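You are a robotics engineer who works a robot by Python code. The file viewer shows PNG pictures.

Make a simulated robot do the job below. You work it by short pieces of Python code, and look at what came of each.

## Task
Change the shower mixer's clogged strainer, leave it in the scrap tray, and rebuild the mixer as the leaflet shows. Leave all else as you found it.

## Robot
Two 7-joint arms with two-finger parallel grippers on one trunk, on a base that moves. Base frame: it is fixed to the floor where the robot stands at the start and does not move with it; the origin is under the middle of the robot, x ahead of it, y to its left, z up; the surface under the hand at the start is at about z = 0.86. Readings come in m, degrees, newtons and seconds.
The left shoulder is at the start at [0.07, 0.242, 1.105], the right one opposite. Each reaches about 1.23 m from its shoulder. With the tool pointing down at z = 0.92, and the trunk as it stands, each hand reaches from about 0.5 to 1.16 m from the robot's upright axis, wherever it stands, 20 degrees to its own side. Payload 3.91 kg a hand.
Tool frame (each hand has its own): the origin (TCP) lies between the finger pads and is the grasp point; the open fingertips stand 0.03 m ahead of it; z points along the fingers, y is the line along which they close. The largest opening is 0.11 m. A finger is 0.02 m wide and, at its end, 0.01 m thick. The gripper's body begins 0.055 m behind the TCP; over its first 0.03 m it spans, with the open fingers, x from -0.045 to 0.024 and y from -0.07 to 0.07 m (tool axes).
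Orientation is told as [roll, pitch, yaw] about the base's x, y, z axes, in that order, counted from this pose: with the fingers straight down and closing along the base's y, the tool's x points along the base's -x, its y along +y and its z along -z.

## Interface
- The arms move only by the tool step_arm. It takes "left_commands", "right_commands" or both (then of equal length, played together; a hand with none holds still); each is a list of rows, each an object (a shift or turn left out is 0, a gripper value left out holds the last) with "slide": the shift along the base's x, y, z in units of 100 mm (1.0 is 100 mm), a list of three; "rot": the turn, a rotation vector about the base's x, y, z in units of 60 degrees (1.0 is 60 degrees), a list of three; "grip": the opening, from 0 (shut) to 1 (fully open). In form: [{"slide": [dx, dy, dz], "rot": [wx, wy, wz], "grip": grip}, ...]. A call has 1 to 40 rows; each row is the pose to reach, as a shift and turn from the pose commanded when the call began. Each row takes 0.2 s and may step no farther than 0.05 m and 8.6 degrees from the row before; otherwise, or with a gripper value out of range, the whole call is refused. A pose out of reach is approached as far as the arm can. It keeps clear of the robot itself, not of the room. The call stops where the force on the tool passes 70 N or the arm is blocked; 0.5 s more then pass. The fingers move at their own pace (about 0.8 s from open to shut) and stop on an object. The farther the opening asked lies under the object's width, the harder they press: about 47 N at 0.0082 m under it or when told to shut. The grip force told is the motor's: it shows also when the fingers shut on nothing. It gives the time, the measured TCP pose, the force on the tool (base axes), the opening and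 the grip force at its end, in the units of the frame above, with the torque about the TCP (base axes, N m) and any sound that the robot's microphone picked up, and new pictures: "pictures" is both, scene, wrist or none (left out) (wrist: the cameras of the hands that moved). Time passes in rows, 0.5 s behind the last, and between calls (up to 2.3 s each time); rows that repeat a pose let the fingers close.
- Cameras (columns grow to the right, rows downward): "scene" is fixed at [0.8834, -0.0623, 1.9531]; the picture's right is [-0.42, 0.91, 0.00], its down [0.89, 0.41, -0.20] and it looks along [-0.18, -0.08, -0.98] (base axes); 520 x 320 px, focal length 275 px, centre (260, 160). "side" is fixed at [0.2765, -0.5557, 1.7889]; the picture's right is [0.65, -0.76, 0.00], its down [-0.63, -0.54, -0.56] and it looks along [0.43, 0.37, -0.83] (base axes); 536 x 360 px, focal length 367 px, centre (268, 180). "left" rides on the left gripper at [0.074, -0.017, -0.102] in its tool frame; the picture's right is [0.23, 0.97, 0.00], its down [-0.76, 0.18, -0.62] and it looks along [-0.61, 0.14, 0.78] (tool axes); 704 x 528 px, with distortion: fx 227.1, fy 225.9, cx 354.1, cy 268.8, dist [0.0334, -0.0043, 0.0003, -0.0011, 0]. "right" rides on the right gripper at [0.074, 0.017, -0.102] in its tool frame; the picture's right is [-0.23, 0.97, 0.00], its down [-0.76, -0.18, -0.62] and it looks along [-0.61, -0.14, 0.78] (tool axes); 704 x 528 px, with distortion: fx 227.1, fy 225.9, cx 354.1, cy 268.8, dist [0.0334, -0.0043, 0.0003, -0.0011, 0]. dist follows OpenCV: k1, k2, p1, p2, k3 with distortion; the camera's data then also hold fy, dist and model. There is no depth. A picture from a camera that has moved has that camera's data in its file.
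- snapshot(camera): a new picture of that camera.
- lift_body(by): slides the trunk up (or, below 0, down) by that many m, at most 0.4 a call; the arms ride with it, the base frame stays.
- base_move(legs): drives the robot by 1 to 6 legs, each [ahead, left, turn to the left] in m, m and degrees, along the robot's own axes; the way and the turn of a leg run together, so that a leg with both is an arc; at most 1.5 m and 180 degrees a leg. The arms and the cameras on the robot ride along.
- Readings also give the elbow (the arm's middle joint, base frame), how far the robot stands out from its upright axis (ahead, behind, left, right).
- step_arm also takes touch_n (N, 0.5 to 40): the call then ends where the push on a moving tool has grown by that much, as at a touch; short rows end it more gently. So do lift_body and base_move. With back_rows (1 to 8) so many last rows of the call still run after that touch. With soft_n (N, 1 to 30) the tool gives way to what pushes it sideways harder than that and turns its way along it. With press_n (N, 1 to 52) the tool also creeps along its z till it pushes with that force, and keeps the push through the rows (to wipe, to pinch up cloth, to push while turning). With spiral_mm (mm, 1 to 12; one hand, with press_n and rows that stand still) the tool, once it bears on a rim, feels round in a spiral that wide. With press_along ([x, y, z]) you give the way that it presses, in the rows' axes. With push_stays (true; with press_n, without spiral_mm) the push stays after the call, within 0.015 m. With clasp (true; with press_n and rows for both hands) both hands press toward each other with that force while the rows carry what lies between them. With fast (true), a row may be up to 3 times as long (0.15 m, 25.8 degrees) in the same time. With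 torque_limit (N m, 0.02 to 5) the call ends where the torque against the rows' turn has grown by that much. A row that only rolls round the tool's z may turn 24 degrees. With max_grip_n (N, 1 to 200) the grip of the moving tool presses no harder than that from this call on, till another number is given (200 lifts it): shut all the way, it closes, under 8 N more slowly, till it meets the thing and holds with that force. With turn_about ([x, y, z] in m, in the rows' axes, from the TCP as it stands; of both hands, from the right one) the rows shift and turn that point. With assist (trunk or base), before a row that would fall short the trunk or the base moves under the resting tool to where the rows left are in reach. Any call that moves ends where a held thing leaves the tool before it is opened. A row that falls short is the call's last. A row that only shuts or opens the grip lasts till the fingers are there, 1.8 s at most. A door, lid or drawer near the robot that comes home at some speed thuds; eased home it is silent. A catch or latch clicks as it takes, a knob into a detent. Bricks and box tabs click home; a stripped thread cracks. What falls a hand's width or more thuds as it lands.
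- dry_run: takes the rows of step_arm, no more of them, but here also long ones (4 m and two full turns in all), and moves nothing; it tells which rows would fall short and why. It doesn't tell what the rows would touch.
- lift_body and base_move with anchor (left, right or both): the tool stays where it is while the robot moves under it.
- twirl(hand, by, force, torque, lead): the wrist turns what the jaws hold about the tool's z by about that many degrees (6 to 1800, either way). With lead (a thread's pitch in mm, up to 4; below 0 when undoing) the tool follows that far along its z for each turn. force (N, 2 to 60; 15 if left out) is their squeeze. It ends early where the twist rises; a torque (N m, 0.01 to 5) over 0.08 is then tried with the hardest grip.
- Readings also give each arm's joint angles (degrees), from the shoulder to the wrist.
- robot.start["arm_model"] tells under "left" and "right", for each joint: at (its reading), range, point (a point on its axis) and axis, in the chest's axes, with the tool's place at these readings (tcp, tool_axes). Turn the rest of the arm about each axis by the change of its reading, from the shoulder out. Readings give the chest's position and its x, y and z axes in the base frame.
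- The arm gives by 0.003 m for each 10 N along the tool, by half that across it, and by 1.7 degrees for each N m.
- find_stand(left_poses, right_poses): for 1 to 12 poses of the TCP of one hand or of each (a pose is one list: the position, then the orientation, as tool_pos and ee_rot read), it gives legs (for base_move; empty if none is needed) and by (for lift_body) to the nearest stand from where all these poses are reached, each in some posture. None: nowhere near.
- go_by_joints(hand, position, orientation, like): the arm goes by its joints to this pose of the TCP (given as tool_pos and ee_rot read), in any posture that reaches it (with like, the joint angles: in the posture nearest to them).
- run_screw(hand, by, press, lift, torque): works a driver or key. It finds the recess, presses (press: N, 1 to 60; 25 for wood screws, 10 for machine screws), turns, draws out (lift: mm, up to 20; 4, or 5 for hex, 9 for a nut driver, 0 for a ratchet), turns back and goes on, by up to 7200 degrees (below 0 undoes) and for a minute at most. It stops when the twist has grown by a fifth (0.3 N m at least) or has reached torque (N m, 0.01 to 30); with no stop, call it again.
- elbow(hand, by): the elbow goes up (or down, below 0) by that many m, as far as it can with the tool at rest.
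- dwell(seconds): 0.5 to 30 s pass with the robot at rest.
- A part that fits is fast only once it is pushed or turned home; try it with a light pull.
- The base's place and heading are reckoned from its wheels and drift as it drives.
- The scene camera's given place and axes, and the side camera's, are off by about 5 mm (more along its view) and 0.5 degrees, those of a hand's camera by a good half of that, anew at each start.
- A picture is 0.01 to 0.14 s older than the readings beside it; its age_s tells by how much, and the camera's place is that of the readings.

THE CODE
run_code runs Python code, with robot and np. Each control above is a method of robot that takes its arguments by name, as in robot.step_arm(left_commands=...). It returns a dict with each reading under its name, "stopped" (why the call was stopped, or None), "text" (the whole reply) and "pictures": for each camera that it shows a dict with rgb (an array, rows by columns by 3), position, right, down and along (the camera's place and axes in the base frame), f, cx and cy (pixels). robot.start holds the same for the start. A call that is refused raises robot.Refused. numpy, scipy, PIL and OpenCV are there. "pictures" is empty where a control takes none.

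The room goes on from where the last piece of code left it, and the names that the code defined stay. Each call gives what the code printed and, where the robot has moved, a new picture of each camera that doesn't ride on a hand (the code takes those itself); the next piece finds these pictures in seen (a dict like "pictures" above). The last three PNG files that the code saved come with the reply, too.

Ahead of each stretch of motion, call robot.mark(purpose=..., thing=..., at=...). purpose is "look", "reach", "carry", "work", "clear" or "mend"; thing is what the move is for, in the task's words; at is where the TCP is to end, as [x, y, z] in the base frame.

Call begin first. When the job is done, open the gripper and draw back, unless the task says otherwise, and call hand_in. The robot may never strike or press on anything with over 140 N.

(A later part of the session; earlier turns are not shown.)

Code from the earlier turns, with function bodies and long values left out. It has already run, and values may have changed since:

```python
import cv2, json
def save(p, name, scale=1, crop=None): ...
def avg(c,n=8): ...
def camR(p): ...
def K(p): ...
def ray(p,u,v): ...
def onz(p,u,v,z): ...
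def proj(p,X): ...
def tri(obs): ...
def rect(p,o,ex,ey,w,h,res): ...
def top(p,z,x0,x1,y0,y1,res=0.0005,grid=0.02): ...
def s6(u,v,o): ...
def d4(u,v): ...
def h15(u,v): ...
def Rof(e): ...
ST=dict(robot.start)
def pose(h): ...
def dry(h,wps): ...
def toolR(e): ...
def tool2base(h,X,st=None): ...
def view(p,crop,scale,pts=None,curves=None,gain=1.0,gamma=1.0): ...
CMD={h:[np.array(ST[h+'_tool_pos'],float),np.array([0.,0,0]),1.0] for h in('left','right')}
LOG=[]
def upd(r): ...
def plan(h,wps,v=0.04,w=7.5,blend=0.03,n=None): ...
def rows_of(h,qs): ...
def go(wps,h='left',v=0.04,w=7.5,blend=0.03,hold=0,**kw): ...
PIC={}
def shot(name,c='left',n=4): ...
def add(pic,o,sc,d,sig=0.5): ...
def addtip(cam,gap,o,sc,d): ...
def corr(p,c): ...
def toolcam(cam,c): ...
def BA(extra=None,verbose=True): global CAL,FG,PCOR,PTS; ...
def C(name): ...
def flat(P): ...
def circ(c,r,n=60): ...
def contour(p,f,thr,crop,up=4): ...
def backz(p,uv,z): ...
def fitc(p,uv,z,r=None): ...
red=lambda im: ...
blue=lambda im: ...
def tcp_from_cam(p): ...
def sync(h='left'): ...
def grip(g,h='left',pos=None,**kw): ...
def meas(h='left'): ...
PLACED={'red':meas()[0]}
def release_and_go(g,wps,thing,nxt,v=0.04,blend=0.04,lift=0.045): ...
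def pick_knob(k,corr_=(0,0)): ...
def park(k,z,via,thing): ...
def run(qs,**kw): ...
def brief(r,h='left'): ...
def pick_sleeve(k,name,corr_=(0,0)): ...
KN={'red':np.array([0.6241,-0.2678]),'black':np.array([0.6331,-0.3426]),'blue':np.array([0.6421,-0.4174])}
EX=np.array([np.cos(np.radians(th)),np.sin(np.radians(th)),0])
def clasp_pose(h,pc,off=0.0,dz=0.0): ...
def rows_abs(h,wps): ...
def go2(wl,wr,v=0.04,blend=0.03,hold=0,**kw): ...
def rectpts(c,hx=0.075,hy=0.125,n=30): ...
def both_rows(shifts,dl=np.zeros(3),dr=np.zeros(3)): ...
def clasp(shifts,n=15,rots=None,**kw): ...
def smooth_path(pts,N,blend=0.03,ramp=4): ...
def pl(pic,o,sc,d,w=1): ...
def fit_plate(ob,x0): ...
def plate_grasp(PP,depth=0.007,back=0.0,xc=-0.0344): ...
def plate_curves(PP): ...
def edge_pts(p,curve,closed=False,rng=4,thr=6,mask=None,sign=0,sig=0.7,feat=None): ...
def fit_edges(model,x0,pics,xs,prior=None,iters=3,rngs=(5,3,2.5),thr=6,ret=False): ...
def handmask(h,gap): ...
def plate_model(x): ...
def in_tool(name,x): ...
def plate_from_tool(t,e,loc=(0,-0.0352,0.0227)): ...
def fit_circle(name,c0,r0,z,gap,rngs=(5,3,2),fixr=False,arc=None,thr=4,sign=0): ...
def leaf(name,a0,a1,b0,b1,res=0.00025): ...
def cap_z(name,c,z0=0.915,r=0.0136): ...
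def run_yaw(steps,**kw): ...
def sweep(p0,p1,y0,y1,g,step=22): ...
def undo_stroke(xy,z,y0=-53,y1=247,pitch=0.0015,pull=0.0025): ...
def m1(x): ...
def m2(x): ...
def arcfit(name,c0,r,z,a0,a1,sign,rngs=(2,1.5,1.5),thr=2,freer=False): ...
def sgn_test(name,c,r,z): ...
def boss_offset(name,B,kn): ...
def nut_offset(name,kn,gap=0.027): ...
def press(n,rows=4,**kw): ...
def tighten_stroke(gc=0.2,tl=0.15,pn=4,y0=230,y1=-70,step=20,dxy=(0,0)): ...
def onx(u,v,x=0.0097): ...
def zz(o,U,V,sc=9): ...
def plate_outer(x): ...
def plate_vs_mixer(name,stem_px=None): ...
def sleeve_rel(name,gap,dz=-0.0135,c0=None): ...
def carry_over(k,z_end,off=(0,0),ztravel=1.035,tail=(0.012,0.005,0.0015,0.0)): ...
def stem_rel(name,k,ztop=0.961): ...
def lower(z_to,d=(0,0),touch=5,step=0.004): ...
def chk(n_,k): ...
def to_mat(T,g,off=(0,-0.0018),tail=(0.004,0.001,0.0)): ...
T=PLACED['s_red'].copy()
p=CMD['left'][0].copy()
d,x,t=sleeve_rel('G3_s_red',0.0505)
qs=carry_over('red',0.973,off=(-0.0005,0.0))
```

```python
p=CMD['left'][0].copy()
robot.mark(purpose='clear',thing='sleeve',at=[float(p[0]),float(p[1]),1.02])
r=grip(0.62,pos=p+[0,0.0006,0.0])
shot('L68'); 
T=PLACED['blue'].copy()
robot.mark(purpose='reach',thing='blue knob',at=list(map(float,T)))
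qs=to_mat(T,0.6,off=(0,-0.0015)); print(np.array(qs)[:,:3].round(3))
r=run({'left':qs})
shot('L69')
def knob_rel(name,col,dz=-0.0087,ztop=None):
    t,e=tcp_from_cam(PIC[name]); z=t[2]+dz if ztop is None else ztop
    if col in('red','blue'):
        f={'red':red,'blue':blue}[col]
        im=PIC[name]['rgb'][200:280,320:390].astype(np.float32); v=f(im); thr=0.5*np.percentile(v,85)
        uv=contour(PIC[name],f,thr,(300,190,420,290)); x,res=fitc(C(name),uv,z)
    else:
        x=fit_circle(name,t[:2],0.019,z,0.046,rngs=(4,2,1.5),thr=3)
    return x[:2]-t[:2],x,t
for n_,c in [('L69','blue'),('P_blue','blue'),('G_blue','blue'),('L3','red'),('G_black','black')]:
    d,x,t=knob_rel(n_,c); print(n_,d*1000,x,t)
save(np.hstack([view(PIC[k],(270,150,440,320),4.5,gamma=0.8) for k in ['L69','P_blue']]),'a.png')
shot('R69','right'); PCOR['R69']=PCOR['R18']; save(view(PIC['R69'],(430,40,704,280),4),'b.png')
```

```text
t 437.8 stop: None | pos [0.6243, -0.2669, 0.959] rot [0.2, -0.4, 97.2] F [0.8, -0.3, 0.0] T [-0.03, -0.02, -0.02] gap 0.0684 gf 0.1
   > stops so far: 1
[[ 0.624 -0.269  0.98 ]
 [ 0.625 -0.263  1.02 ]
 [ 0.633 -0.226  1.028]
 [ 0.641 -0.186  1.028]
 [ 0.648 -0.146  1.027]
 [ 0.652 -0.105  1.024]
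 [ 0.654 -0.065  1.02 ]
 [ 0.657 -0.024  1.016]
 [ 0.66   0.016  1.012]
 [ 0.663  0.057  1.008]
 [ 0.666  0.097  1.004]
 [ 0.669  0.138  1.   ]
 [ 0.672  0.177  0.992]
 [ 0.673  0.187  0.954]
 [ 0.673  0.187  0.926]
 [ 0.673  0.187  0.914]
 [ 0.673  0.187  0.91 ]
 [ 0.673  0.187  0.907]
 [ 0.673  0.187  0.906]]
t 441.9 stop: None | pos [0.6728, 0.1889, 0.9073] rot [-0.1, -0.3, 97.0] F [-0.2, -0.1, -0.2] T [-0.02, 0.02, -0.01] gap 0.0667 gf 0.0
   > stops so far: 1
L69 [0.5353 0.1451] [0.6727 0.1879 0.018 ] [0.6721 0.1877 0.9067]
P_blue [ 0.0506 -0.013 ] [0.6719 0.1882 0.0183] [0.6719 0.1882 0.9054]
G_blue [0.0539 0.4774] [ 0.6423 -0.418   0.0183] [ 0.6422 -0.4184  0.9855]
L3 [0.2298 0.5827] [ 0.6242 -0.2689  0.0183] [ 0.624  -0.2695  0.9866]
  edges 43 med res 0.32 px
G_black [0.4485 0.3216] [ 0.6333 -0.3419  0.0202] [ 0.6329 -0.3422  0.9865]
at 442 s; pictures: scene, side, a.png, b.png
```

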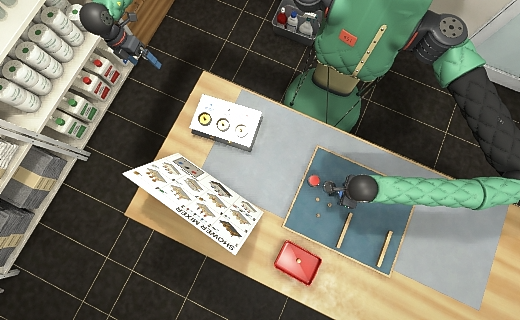

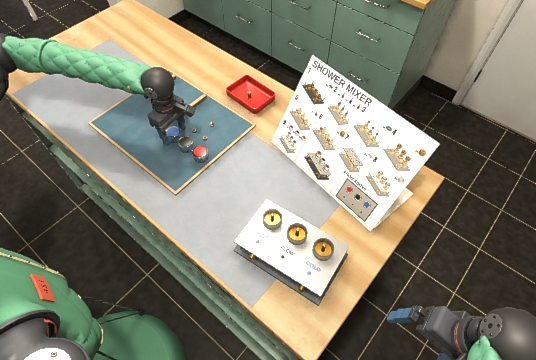

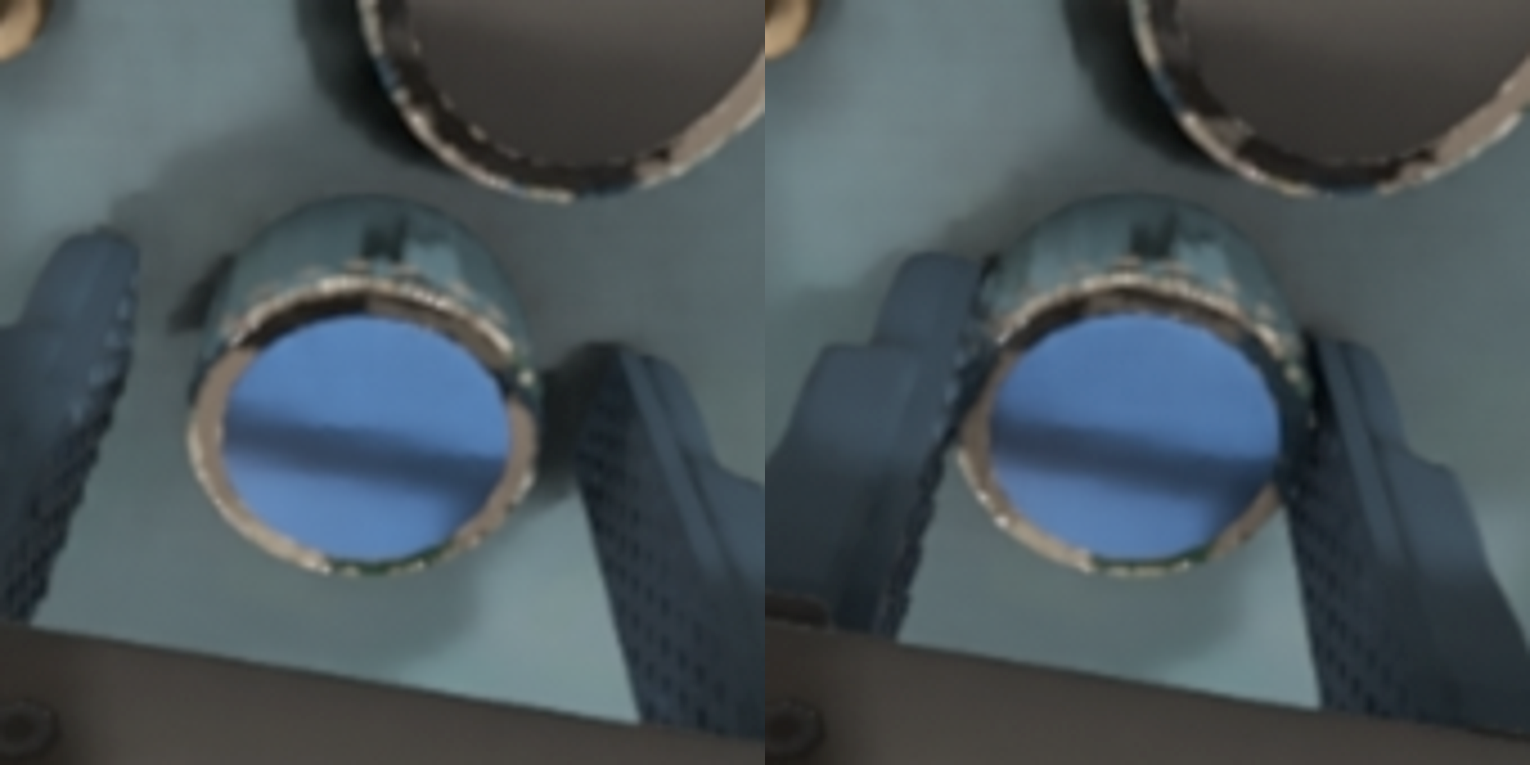

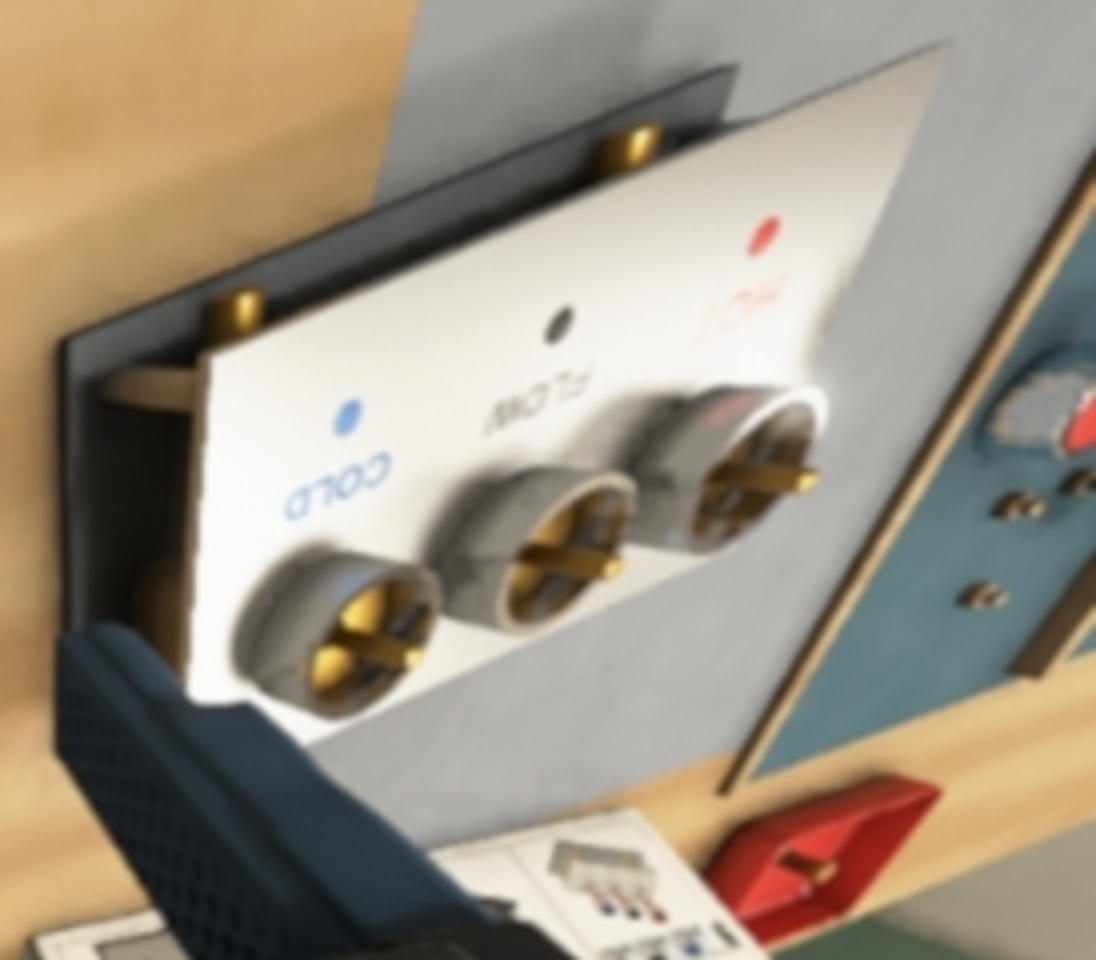

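```python
p=CMD['left'][0].copy()
robot.mark(purpose='reach',thing='blue knob',at=[float(p[0]),float(p[1]),float(p[2])])
r=grip(0.0,max_grip_n=45)
shot('G3_blue'); d,x,t=knob_rel('G3_blue','blue'); print(d*1000,x,t)
assert 0.042<ST['left_finger_gap']<0.049
def carry_knob(k,z_end=1.005,off=(0,0),ztravel=1.045,tail=(0.009,0.004,0.001,0.0)):
    p=CMD['left'][0].copy(); c=KN[k]+np.array(off)
    qs=plan('left',[([p[0],p[1],1.0],),([p[0]*0.5+c[0]*0.5,-0.12,ztravel],),([c[0],c[1],ztravel],),([c[0],c[1],z_end+0.016],)],v=0.04,blend=0.03)
    last=qs[-1].copy()
    for dz in tail:
        q=last.copy(); q[2]=z_end+dz; qs.append(q)
    return qs
qs=carry_knob('blue',off=(0,-0.0008)); print(np.array(qs)[:,:3].round(3))
robot.mark(purpose='carry',thing='blue knob',at=[*map(float,KN['blue']),1.005])
r=run({'left':qs})
shot('L70'); shot('R70','right'); PCOR['R70']=PCOR['R18']; d,x,t=knob_rel('L70','blue'); print(d*1000,x,t)
save(np.hstack([view(PIC[k],(250,100,480,330),3.3,gamma=0.9) for k in ['L70','L60']]),'a.png')
save(view(PIC['R70'],(470,130,620,260),8),'b.png')
```

```text
t 443.1 stop: None | pos [0.6736, 0.1884, 0.9066] rot [0.2, -0.4, 97.1] F [0.3, -0.6, 1.4] T [-0.03, 0.04, -0.04] gap 0.0459 gf 47.1
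   > stops so far: 1
[ 0.3183 -0.768 ] [0.6735 0.1872 0.0182] [0.6732 0.1879 0.9074]
[[ 0.673  0.187  0.925]
 [ 0.673  0.187  0.963]
 [ 0.672  0.175  0.998]
 [ 0.67   0.138  1.007]
 [ 0.668  0.1    1.013]
 [ 0.666  0.062  1.018]
 [ 0.664  0.024  1.024]
 [ 0.663 -0.014  1.029]
 [ 0.661 -0.052  1.035]
 [ 0.659 -0.09   1.041]
 [ 0.657 -0.128  1.044]
 [ 0.655 -0.167  1.045]
 [ 0.653 -0.205  1.045]
 [ 0.651 -0.243  1.045]
 [ 0.649 -0.282  1.045]
 [ 0.647 -0.32   1.045]
 [ 0.645 -0.359  1.045]
 [ 0.643 -0.397  1.045]
 [ 0.642 -0.418  1.033]
 [ 0.642 -0.418  1.021]
 [ 0.642 -0.418  1.014]
 [ 0.642 -0.418  1.009]
 [ 0.642 -0.418  1.006]
 [ 0.642 -0.418  1.005]]
t 448.2 stop: None | pos [0.6418, -0.4176, 1.0041] rot [0.0, -0.3, 97.1] F [0.1, -0.3, 0.9] T [-0.03, 0.0, -0.03] gap 0.0459 gf 47.2
   > stops so far: 1
[ 0.3546 -0.4096] [ 0.6426 -0.4179  0.0182] [ 0.6422 -0.4175  1.0047]
at 448 s; pictures: scene, side, a.png, b.png
```

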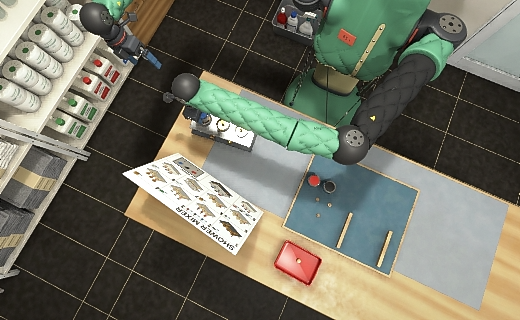

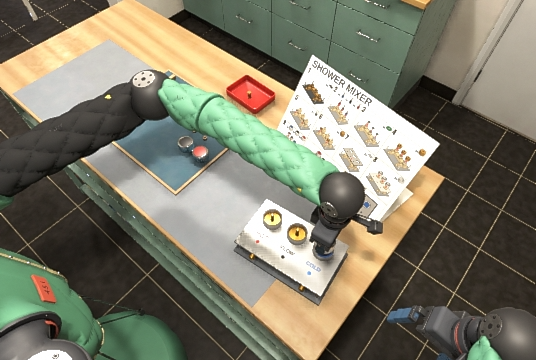

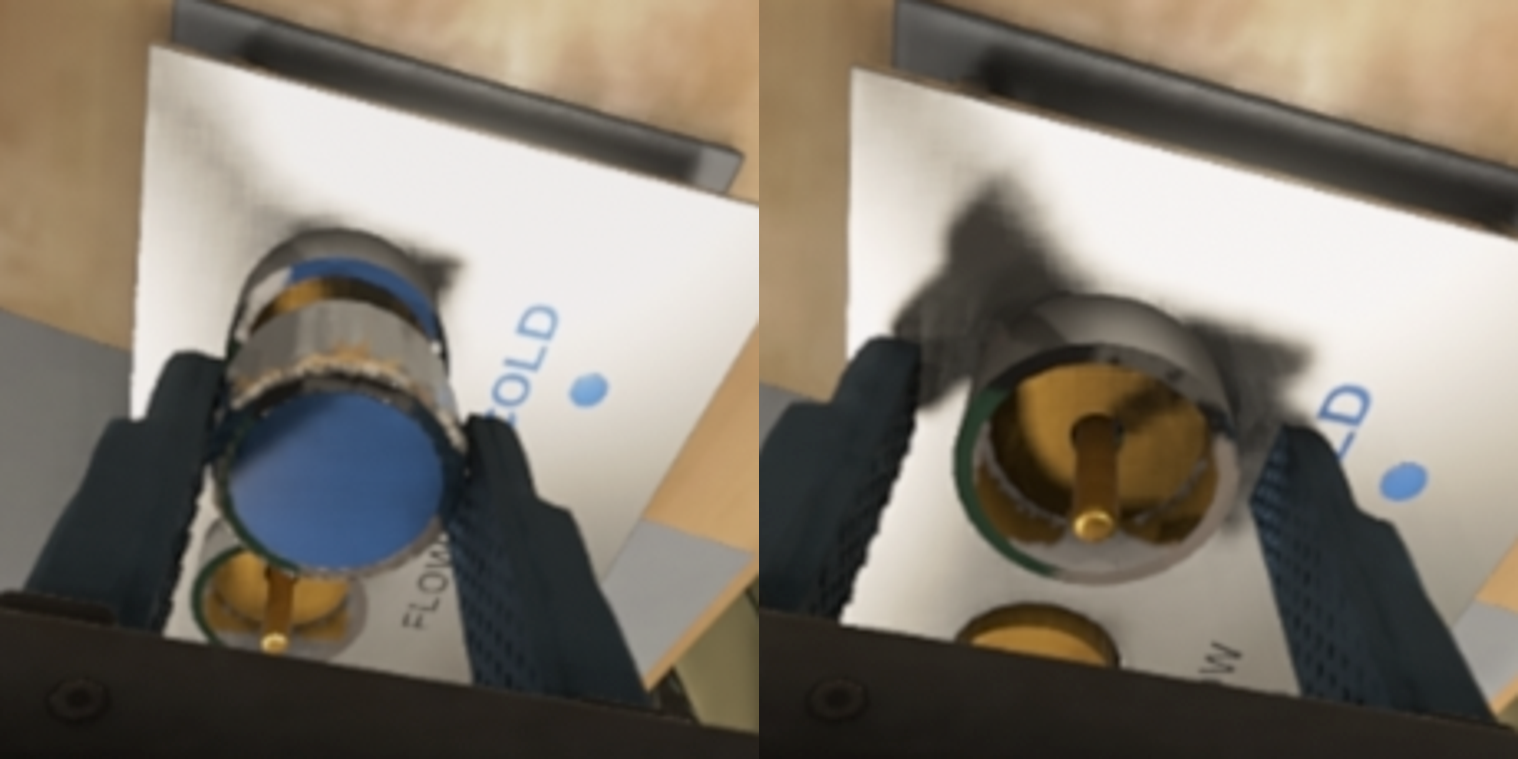

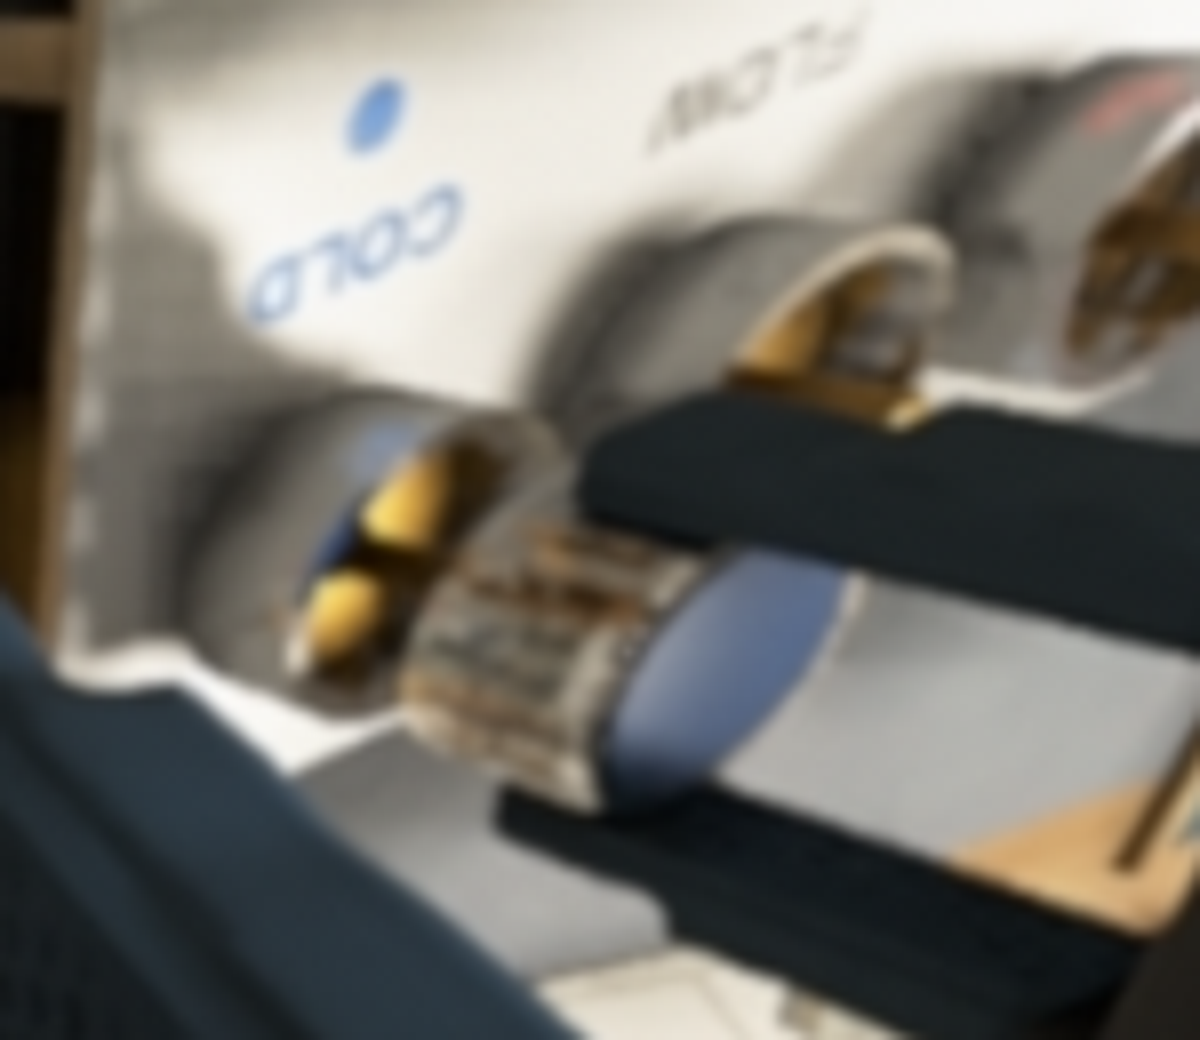

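```python
DOT={'blue':KN['blue']-0.064*np.array(EX[:2]),'black':KN['black']-0.064*np.array(EX[:2]),'red':KN['red']-0.064*np.array(EX[:2])}
print(EX,DOT)
def dot(name,k,c0=None):
    cam=C(name); c0=DOT[k] if c0 is None else c0
    g=np.linspace(-0.012,0.012,97); XX,YY=np.meshgrid(g,g)
    P=np.c_[XX.ravel()+c0[0],YY.ravel()+c0[1],np.full(XX.size,0.9245)]
    uv=proj(cam,P).astype(np.float32).reshape(97,97,2)
    im=cv2.remap(PIC[name]['rgb'].astype(np.float32),uv[...,0],uv[...,1],cv2.INTER_CUBIC)
    v={'blue':im[...,2]-im[...,0],'red':im[...,0]-im[...,2],'black':-im.mean(2)}[k]
    m=(v>0.5*(np.percentile(v,97)+np.percentile(v,45))).astype(np.uint8)
    n,lab,stt,cen=cv2.connectedComponentsWithStats(m)
    i=1+np.argmin(np.linalg.norm(cen[1:]-48,axis=1)+1000*(stt[1:,4]<200))
    return np.array(c0)+(cen[i]-48)*0.00025, np.sqrt(stt[i,4]/np.pi)*0.25
X=backz(C('L70'),np.array([[250+589/3.3,100+390/3.3]]),0.9245)[0]; print(X, (X[:2]-KN['blue'])@np.array(EX[:2]))
dd=(X[:2]-KN['blue'])
DOT={k:KN[k]+dd for k in KN}
for n_ in ['L58','L59','L60','L70','G_blue','G_s_blue']:
    dpos,rr=dot(n_,'blue'); s=''
    if n_ in ('L58','L59','L60','G_s_blue'):
        a,b,x=stem_rel(n_,'blue'); s=('stem',x[:2],'stem-dot',(x[:2]-dpos)*1000)
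    else:
        d,x,t=knob_rel(n_,'blue'); s=('knob',x[:2],'knob-dot',(x[:2]-dpos)*1000)
    print(n_,dpos,rr,s)
a,b,x=stem_rel('L70','black'); print('neighbour stem',x, x[:2]+KN['blue']-KN['black'])
```

```text
[0.9928 0.1201 0.    ] {'blue': array([ 0.5786, -0.4251]), 'black': array([ 0.5696, -0.3503]), 'red': array([ 0.5606, -0.2755])}
[ 0.5751 -0.4249  0.9245] -0.06745164045521981
  edges 66 med res 0.14 px
L58 [ 0.5757 -0.4257] 4.735076832330258 ('stem', array([ 0.6432, -0.4167]), 'stem-dot', array([67.5112,  9.0603]))
  edges 65 med res 0.11 px
L59 [ 0.5766 -0.4262] 4.7476645643294635 ('stem', array([ 0.6436, -0.4174]), 'stem-dot', array([66.9973,  8.7439]))
  edges 62 med res 0.09 px
L60 [ 0.5749 -0.4264] 4.70768794904106 ('stem', array([ 0.6423, -0.4175]), 'stem-dot', array([67.4013,  8.8743]))
L70 [ 0.5755 -0.4248] 4.639580374686793 ('knob', array([ 0.6426, -0.4179]), 'knob-dot', array([67.1081,  6.8748]))
G_blue [ 0.5756 -0.4253] 4.660970900149851 ('knob', array([ 0.6423, -0.418 ]), 'knob-dot', array([66.6558,  7.338 ]))
  edges 68 med res 0.12 px
G_s_blue [ 0.5753 -0.4251] 4.741374875680072 ('stem', array([ 0.6419, -0.4171]), 'stem-dot', array([66.6147,  8.0228]))
  edges 31 med res 0.02 px
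neighbour stem [ 0.6335 -0.3427  0.003 ] [ 0.6425 -0.4175]
at 448 s; pictures: none, as the robot has not moved
```

```python
robot.mark(purpose='carry',thing='blue knob',at=[*map(float,KN['blue']),0.9865])
r=lower(0.985,d=(0.0002,0.0003),touch=5,step=0.004)
shot('L71'); d,x,t=knob_rel('L71','blue'); dpos,_=dot('L71','blue'); print(d*1000,x,t,(x[:2]-dpos)*1000)
save(np.hstack([view(PIC[k],(250,100,480,330),3.3,gamma=0.9) for k in ['L71','G_blue']]),'a.png')
```

```text
t 450.1 stop: stopped in row 5 (left hand): the force on the tool changed by as much as was asked; the commanded pose now lies on the row's line, as far along as the tool got | pos [0.642, -0.4176, 0.9858] rot [-0.1, -0.2, 97.1] F [2.1, -2.5, 1.0] T [-0.05, -0.05, 0.0] gap 0.0459 gf 46.8
   > heard: snap
   > stops so far: 1
[ 0.4736 -0.4209] [ 0.6438 -0.4183  0.0182] [ 0.6433 -0.4179  0.9863] [67.0927  7.5178]
at 450 s; pictures: scene, side, a.png
```

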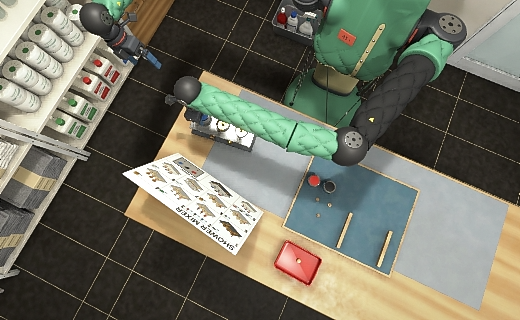

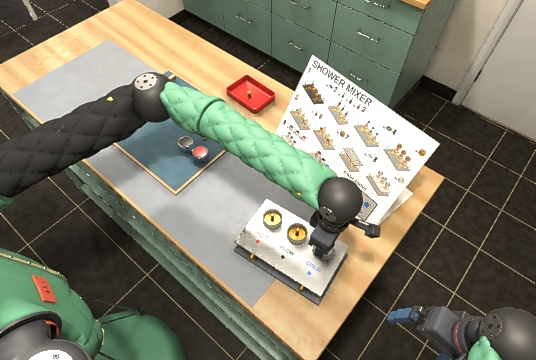

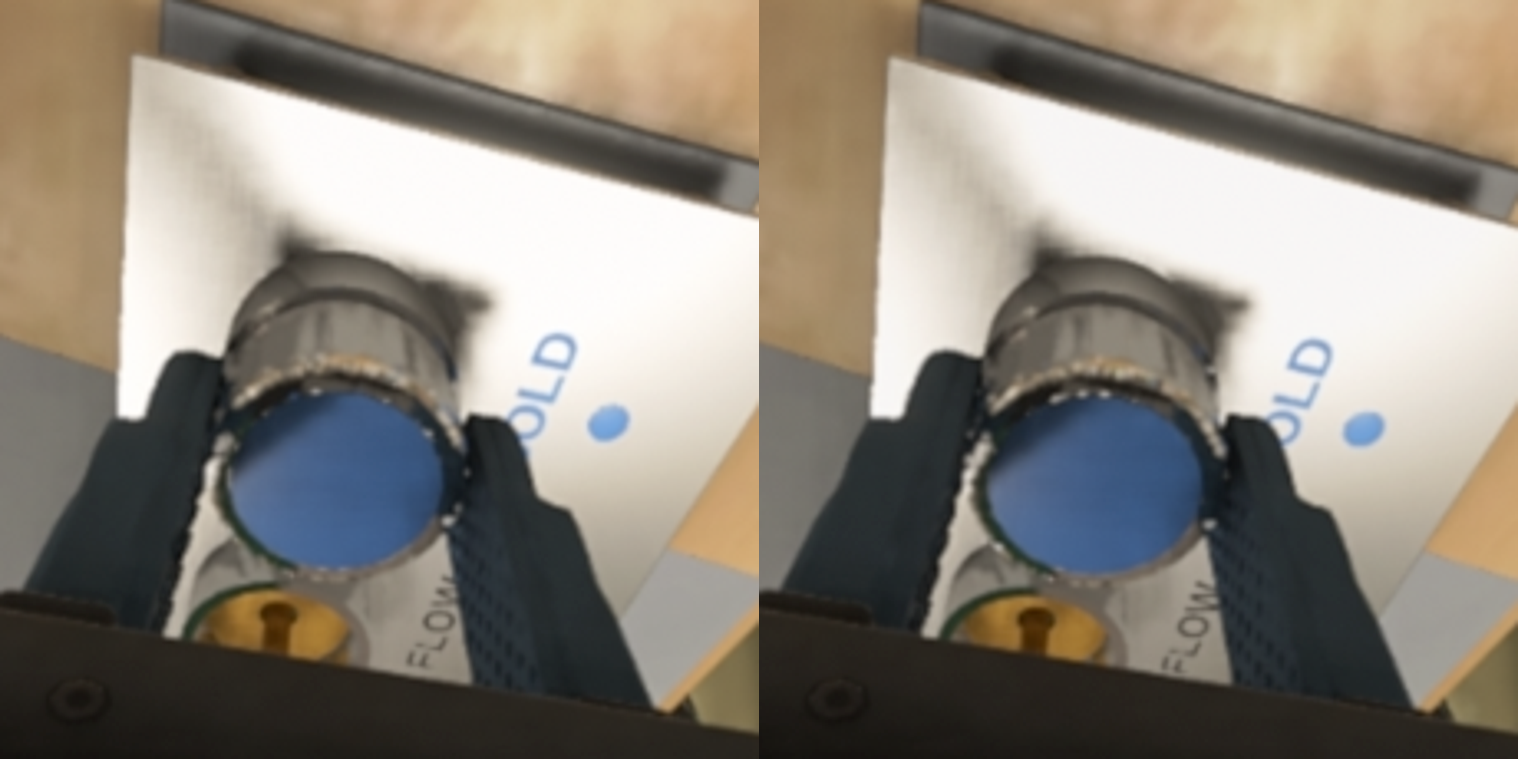

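```python
for i,l in enumerate(LOG):
    if 'heard' in l['text']:
        print(i,l.get('time_s'),[s for s in l['text'].split('\n') if 'heard' in s], l['left_contact_force'], l['stopped'])
p,e,g=CMD['left']; p=p.copy()
robot.mark(purpose='work',thing='blue knob',at=[float(p[0]),float(p[1]),float(p[2]+0.001)])
r=robot.step_arm(left_commands=[{'slide':[0,0,0.008]},{'slide':[0,0,0.016]},{'slide':[0,0,0.016]},{'slide':[0,0,0.016]}],touch_n=4); upd(r); brief(r); print(r.get('left_mean force'))
print(meas())
```

```text
3 8.7 ['heard: pop'] [-0.3, 0.1, -0.6] None
9 21.9 ['heard: pop'] [0.4, 0.1, -0.4] None
15 34.6 ['heard: pop'] [-0.9, -0.7, -0.2] None
143 450.1 ['heard: snap'] [2.1, -2.5, 1.0] stopped in row 5 (left hand): the force on the tool changed by as much as was asked; the commanded pose now lies on the row's line, as far along as the tool got
t 451.1 stop: None | pos [0.6421, -0.4175, 0.9858] rot [0.0, -0.2, 97.1] F [-0.1, -2.0, -1.4] T [-0.03, -0.02, -0.02] gap 0.0459 gf 47.1
   > stops so far: 1
[-0.07, -2.88, -0.26]
(array([ 0.6427, -0.4177,  0.9861]), array([ 0.0753, -0.21  , 97.1347]))
at 451 s; pictures: scene, side
```

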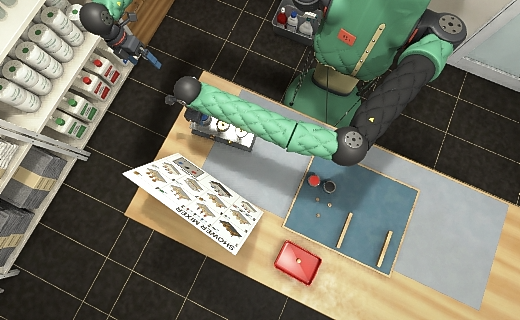

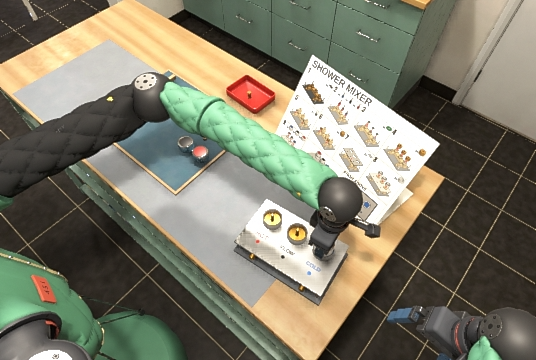

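```python
r=robot.step_arm(left_commands=[{'slide':[0,0,0.006]},{'slide':[0,0,0.012]},{'slide':[0,0,0.012]},{'slide':[0,0,0.012]}],touch_n=4); upd(r); brief(r); print(r.get('left_mean force'))
t,e=meas(); print(t)
held = 'pop' not in r['text'] and t[2]<0.9875 and r['left_contact_force'][2]<-1.5
print('held',held)
if held:
    CMD['left'][0]=np.array([0.6423,-0.4178,0.9880])
    p=CMD['left'][0].copy()
    robot.mark(purpose='clear',thing='blue knob',at=[float(p[0]),float(p[1]),1.03])
    r=grip(0.6); shot('L72')
    def to_mat(T,g,off=(0,-0.0015),tail=(0.004,0.001,0.0),zt=1.045):
        p=CMD['left'][0].copy(); x,y=T[0]+off[0],T[1]+off[1]
        qs=plan('left',[([p[0],p[1],zt],[0,0,97],None),([0.5*(p[0]+x),max(-0.15,p[1]+0.1),zt],[0,0,97],g),([x,y,0.995],),([x,y,T[2]+0.008],)],v=0.042,blend=0.025)
        last=qs[-1].copy()
        for dz in tail:
            q=last.copy(); q[2]=T[2]+dz; qs.append(q)
        return qs
    T=PLACED['black'].copy()
    robot.mark(purpose='reach',thing='black knob',at=list(map(float,T)))
    r=run({'left':to_mat(T,0.6)})
    shot('L73'); d,x,t=knob_rel('L73','black'); print(d*1000,x,t)
    save(np.hstack([view(C('L73'),(270,150,440,320),4.5,gamma=0.8,curves=[circ([x[0],x[1],t[2]-0.0087],x[2])]),view(PIC['L69'],(270,150,440,320),4.5,gamma=0.8)]),'a.png')
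    shot('R73','right'); PCOR['R73']=PCOR['R18']; save(view(PIC['R73'],(430,40,704,280),4),'b.png')
```

```text
t 452.5 stop: stopped in row 4 (left hand): the force on the tool changed by as much as was asked; the commanded pose now lies on the row's line, as far along as the tool got | pos [0.642, -0.4174, 0.9858] rot [-0.1, -0.1, 97.1] F [2.4, -1.2, 0.1] T [-0.03, -0.05, 0.02] gap 0.0459 gf 46.9
   > stops so far: 1
[-0.41, -2.6, -4.31]
[ 0.6426 -0.4176  0.9861]
held False
at 452 s; pictures: scene, side
```

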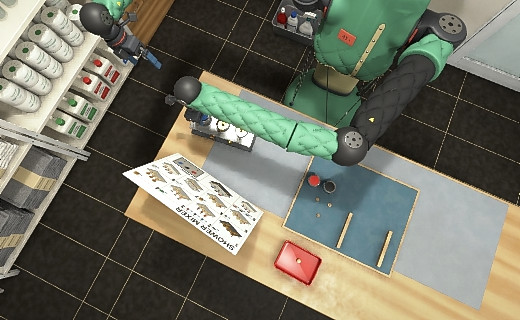

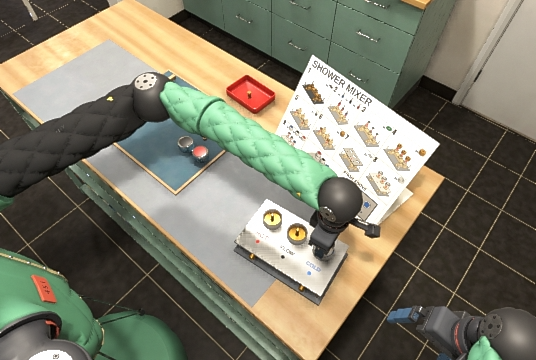

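```python
CMD['left'][0]=np.array([0.6423,-0.4178,0.9862])
p=CMD['left'][0].copy()
robot.mark(purpose='clear',thing='blue knob',at=[float(p[0]),float(p[1]),1.03])
r=grip(0.6); shot('L72')
def to_mat(T,g,off=(0,-0.0015),tail=(0.004,0.001,0.0),zt=1.045):
    p=CMD['left'][0].copy(); x,y=T[0]+off[0],T[1]+off[1]
    qs=plan('left',[([p[0],p[1],zt],[0,0,97],None),([0.5*(p[0]+x),max(-0.15,p[1]+0.1),zt],[0,0,97],g),([x,y,0.995],),([x,y,T[2]+0.008],)],v=0.042,blend=0.025)
    last=qs[-1].copy()
    for dz in tail:
        q=last.copy(); q[2]=T[2]+dz; qs.append(q)
    return qs
T=PLACED['black'].copy()
robot.mark(purpose='reach',thing='black knob',at=list(map(float,T)))
r=run({'left':to_mat(T,0.6)})
shot('L73'); d,x,t=knob_rel('L73','black'); print(d*1000,x,t)
save(np.hstack([view(C('L73'),(270,150,440,320),4.5,gamma=0.8,curves=[circ([x[0],x[1],t[2]-0.0087],x[2])]),view(PIC['L69'],(270,150,440,320),4.5,gamma=0.8)]),'a.png')
shot('R73','right'); PCOR['R73']=PCOR['R18']; save(view(PIC['R73'],(430,40,704,280),4),'b.png')
```

```text
t 453.0 stop: None | pos [0.6422, -0.4164, 0.9866] rot [0.0, -0.2, 97.1] F [-0.5, 0.5, -0.4] T [0.02, -0.01, -0.04] gap 0.066 gf 0.1
   > stops so far: 1
t 457.4 stop: None | pos [0.671, 0.1289, 0.9062] rot [0.0, -0.2, 97.1] F [0.0, 0.5, 0.9] T [-0.04, 0.0, 0.0] gap 0.066 gf 0.0
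   > stops so far: 1
  edges 40 med res 0.32 px
[-0.9483  0.2015] [0.6703 0.1289 0.0194] [0.6712 0.1287 0.9085]
at 457 s; pictures: scene, side, a.png, b.png
```

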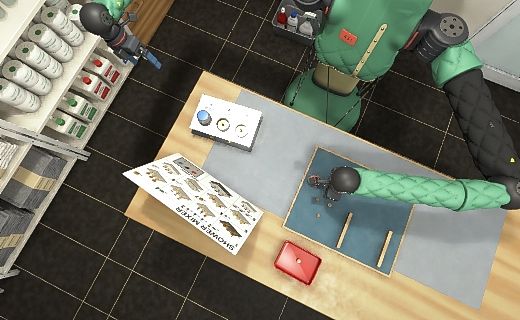

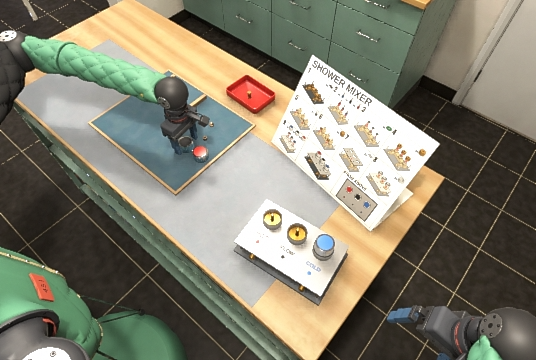

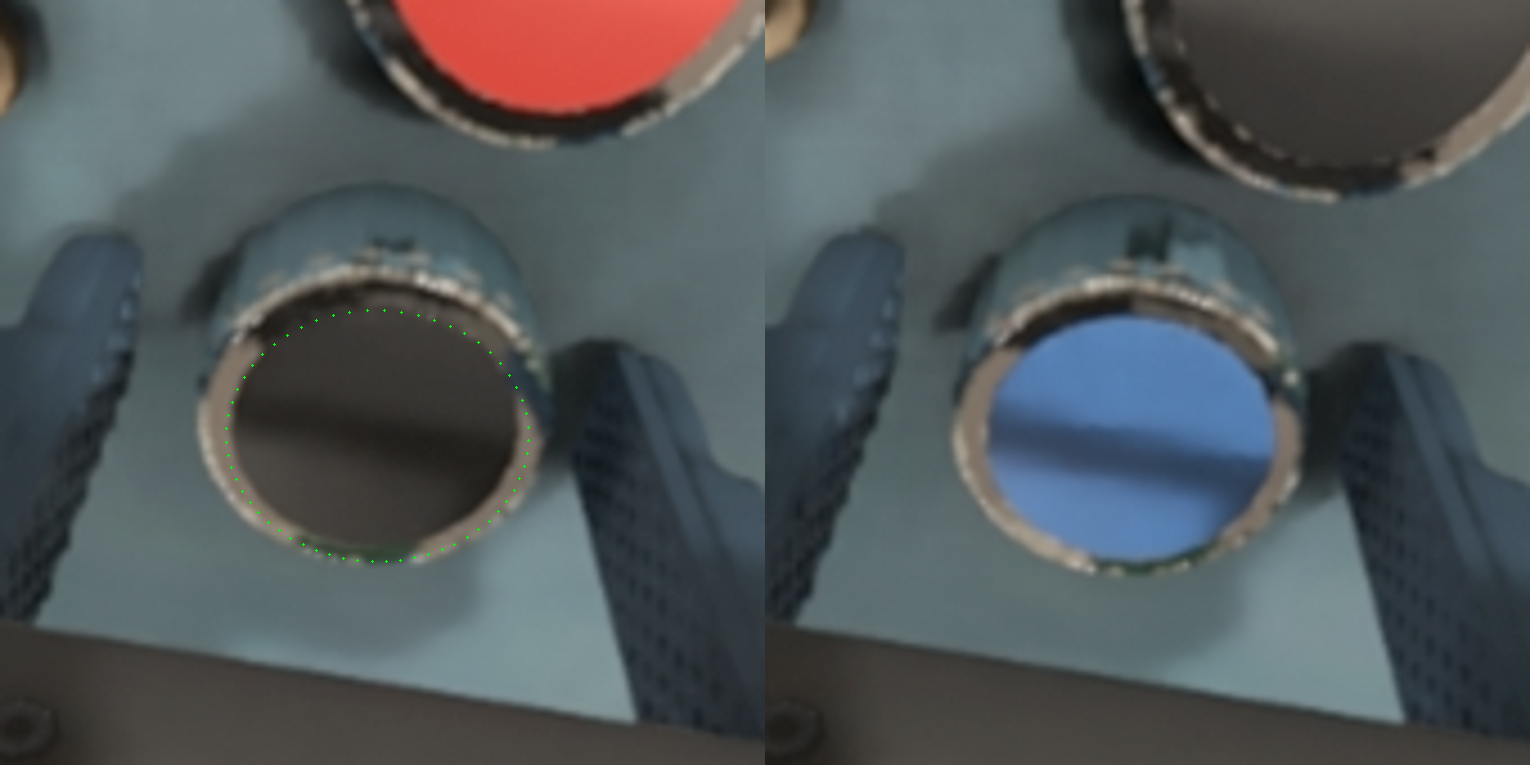

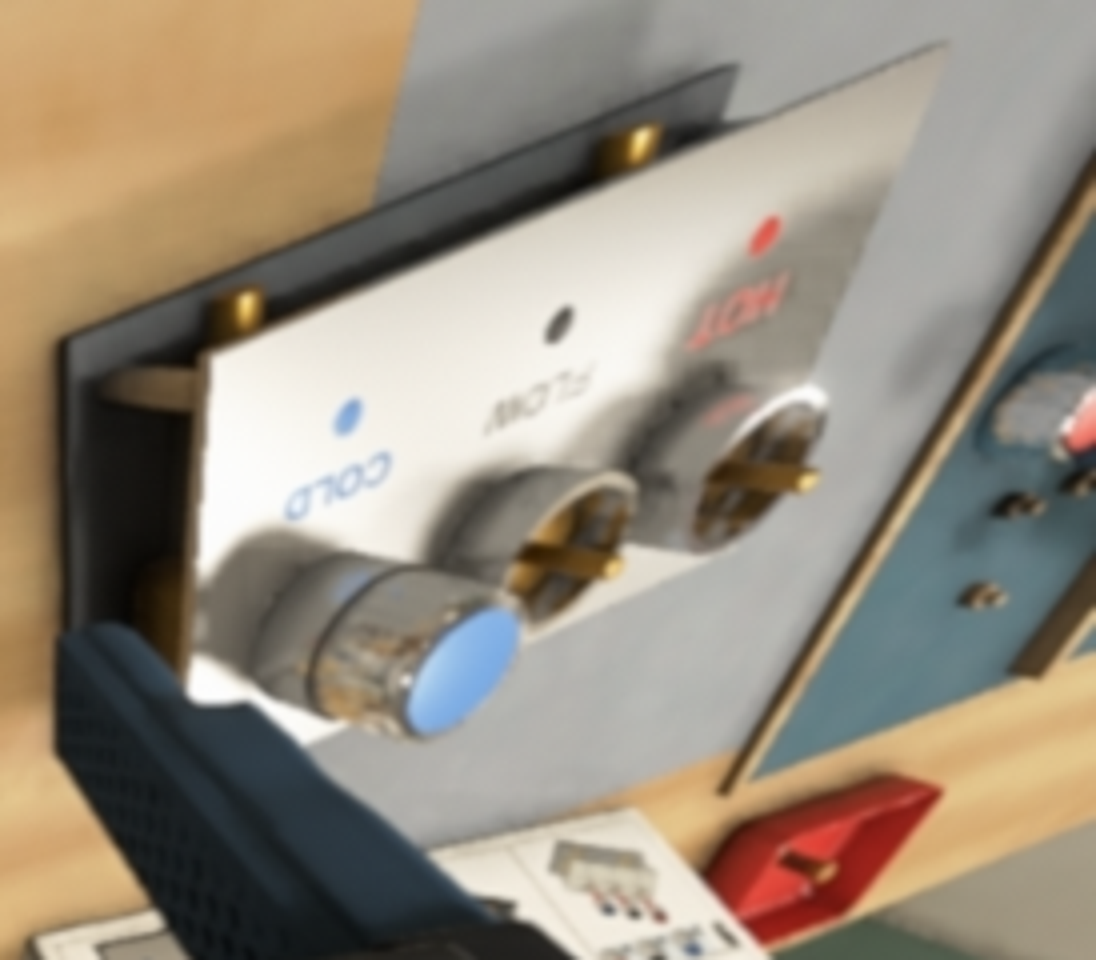

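```python
p=CMD['left'][0].copy()
robot.mark(purpose='reach',thing='black knob',at=[float(p[0]),float(p[1]),float(p[2])])
r=grip(0.0,pos=p+[-0.0007,-0.0012,-0.0004],max_grip_n=45)
shot('G3_black')
assert 0.042<ST['left_finger_gap']<0.049
qs=carry_knob('black',off=(0,-0.0005))
robot.mark(purpose='carry',thing='black knob',at=[*map(float,KN['black']),1.005])
r=run({'left':qs})
shot('L74')
def black_rel(name):
    t,e=tcp_from_cam(PIC[name]); best=None
    out=[]
    for sg in (1,-1):
        x=fit_circle(name,t[:2]+[0,-0.0005],0.0183,t[2]-0.0087,0.046,rngs=(2.5,1.5,1.5),thr=3,sign=sg); out.append(x)
    x=min(out,key=lambda x:abs(x[2]-0.0183)); return x[:2]-t[:2],x,t
for n_ in ['G3_black','L74','G_black','P_black']:
    d,x,t=black_rel(n_); print(n_,d*1000,x,t)
for n_ in ['L62','L63','L64','L74','G_black','G_s_black']:
    dpos,rr=dot(n_,'black')
    if n_ in ('L62','L63','L64','G_s_black'):
        a,b,x=stem_rel(n_,'black'); s=('stem',x[:2],'stem-dot',(x[:2]-dpos)*1000)
    else:
        d,x,t=black_rel(n_); s=('knob',x[:2],'knob-dot',(x[:2]-dpos)*1000)
    print(n_,dpos,rr,s)
a,b,x=stem_rel('L74','red'); print('neighbour stem',x, x[:2]+KN['black']-KN['red'])
d,x,t=black_rel('L74')
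save(np.hstack([view(C('L74'),(270,130,460,320),4,gamma=0.8,curves=[circ([x[0],x[1],t[2]-0.0087],x[2])]),view(PIC['L70'],(270,130,460,320),4,gamma=0.8)]),'a.png')
```

```text
t 458.6 stop: None | pos [0.669, 0.1288, 0.9068] rot [0.0, -0.3, 97.2] F [-0.7, 0.6, -0.3] T [0.06, -0.01, -0.02] gap 0.0459 gf 46.9
   > stops so far: 1
t 463.0 stop: None | pos [0.6346, -0.3428, 1.005] rot [0.0, -0.3, 97.2] F [-0.4, -0.2, -0.6] T [-0.01, -0.04, 0.0] gap 0.0459 gf 46.7
   > stops so far: 1
  edges 16 med res 0.06 px
  edges 45 med res 0.13 px
G3_black [ 0.2678 -0.0484] [0.669  0.1289 0.0186] [0.6688 0.129  0.9063]
  edges 22 med res 0.17 px
  edges 51 med res 0.11 px
L74 [ 0.3113 -0.0224] [ 0.6349 -0.342   0.0185] [ 0.6346 -0.342   1.0057]
  edges 16 med res 0.16 px
  edges 39 med res 0.12 px
G_black [ 0.4264 -1.5484] [ 0.6333 -0.3438  0.0184] [ 0.6329 -0.3422  0.9865]
  edges 16 med res 0.25 px
  edges 43 med res 0.11 px
P_black [ 0.1956 -0.7214] [0.6716 0.1282 0.0183] [0.6714 0.1289 0.9059]
  edges 71 med res 0.13 px
L62 [ 0.5674 -0.3511] 4.726666387267543 ('stem', array([ 0.6348, -0.3424]), 'stem-dot', array([67.3692,  8.6607]))
  edges 69 med res 0.10 px
L63 [ 0.5659 -0.3515] 4.7308734787878 ('stem', array([ 0.6332, -0.3428]), 'stem-dot', array([67.2749,  8.7019]))
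  edges 68 med res 0.14 px
L64 [ 0.5665 -0.3507] 4.639580374686793 ('stem', array([ 0.6343, -0.342 ]), 'stem-dot', array([67.7902,  8.7217]))
  edges 22 med res 0.17 px
  edges 51 med res 0.11 px
L74 [ 0.5668 -0.351 ] 4.669499673796933 ('knob', array([ 0.6349, -0.342 ]), 'knob-dot', array([68.0926,  9.0626]))
  edges 16 med res 0.16 px
  edges 39 med res 0.12 px
G_black [ 0.5664 -0.3504] 4.684387663163145 ('knob', array([ 0.6333, -0.3438]), 'knob-dot', array([66.9226,  6.6533]))
  edges 74 med res 0.12 px
G_s_black [ 0.5667 -0.3501] 4.7664838325927485 ('stem', array([ 0.6337, -0.3418]), 'stem-dot', array([66.9824,  8.2898]))
  edges 50 med res 0.21 px
neighbour stem [ 0.6256 -0.2693  0.003 ] [ 0.6346 -0.3441]
  edges 22 med res 0.17 px
  edges 51 med res 0.11 px
at 463 s; pictures: scene, side, a.png
```

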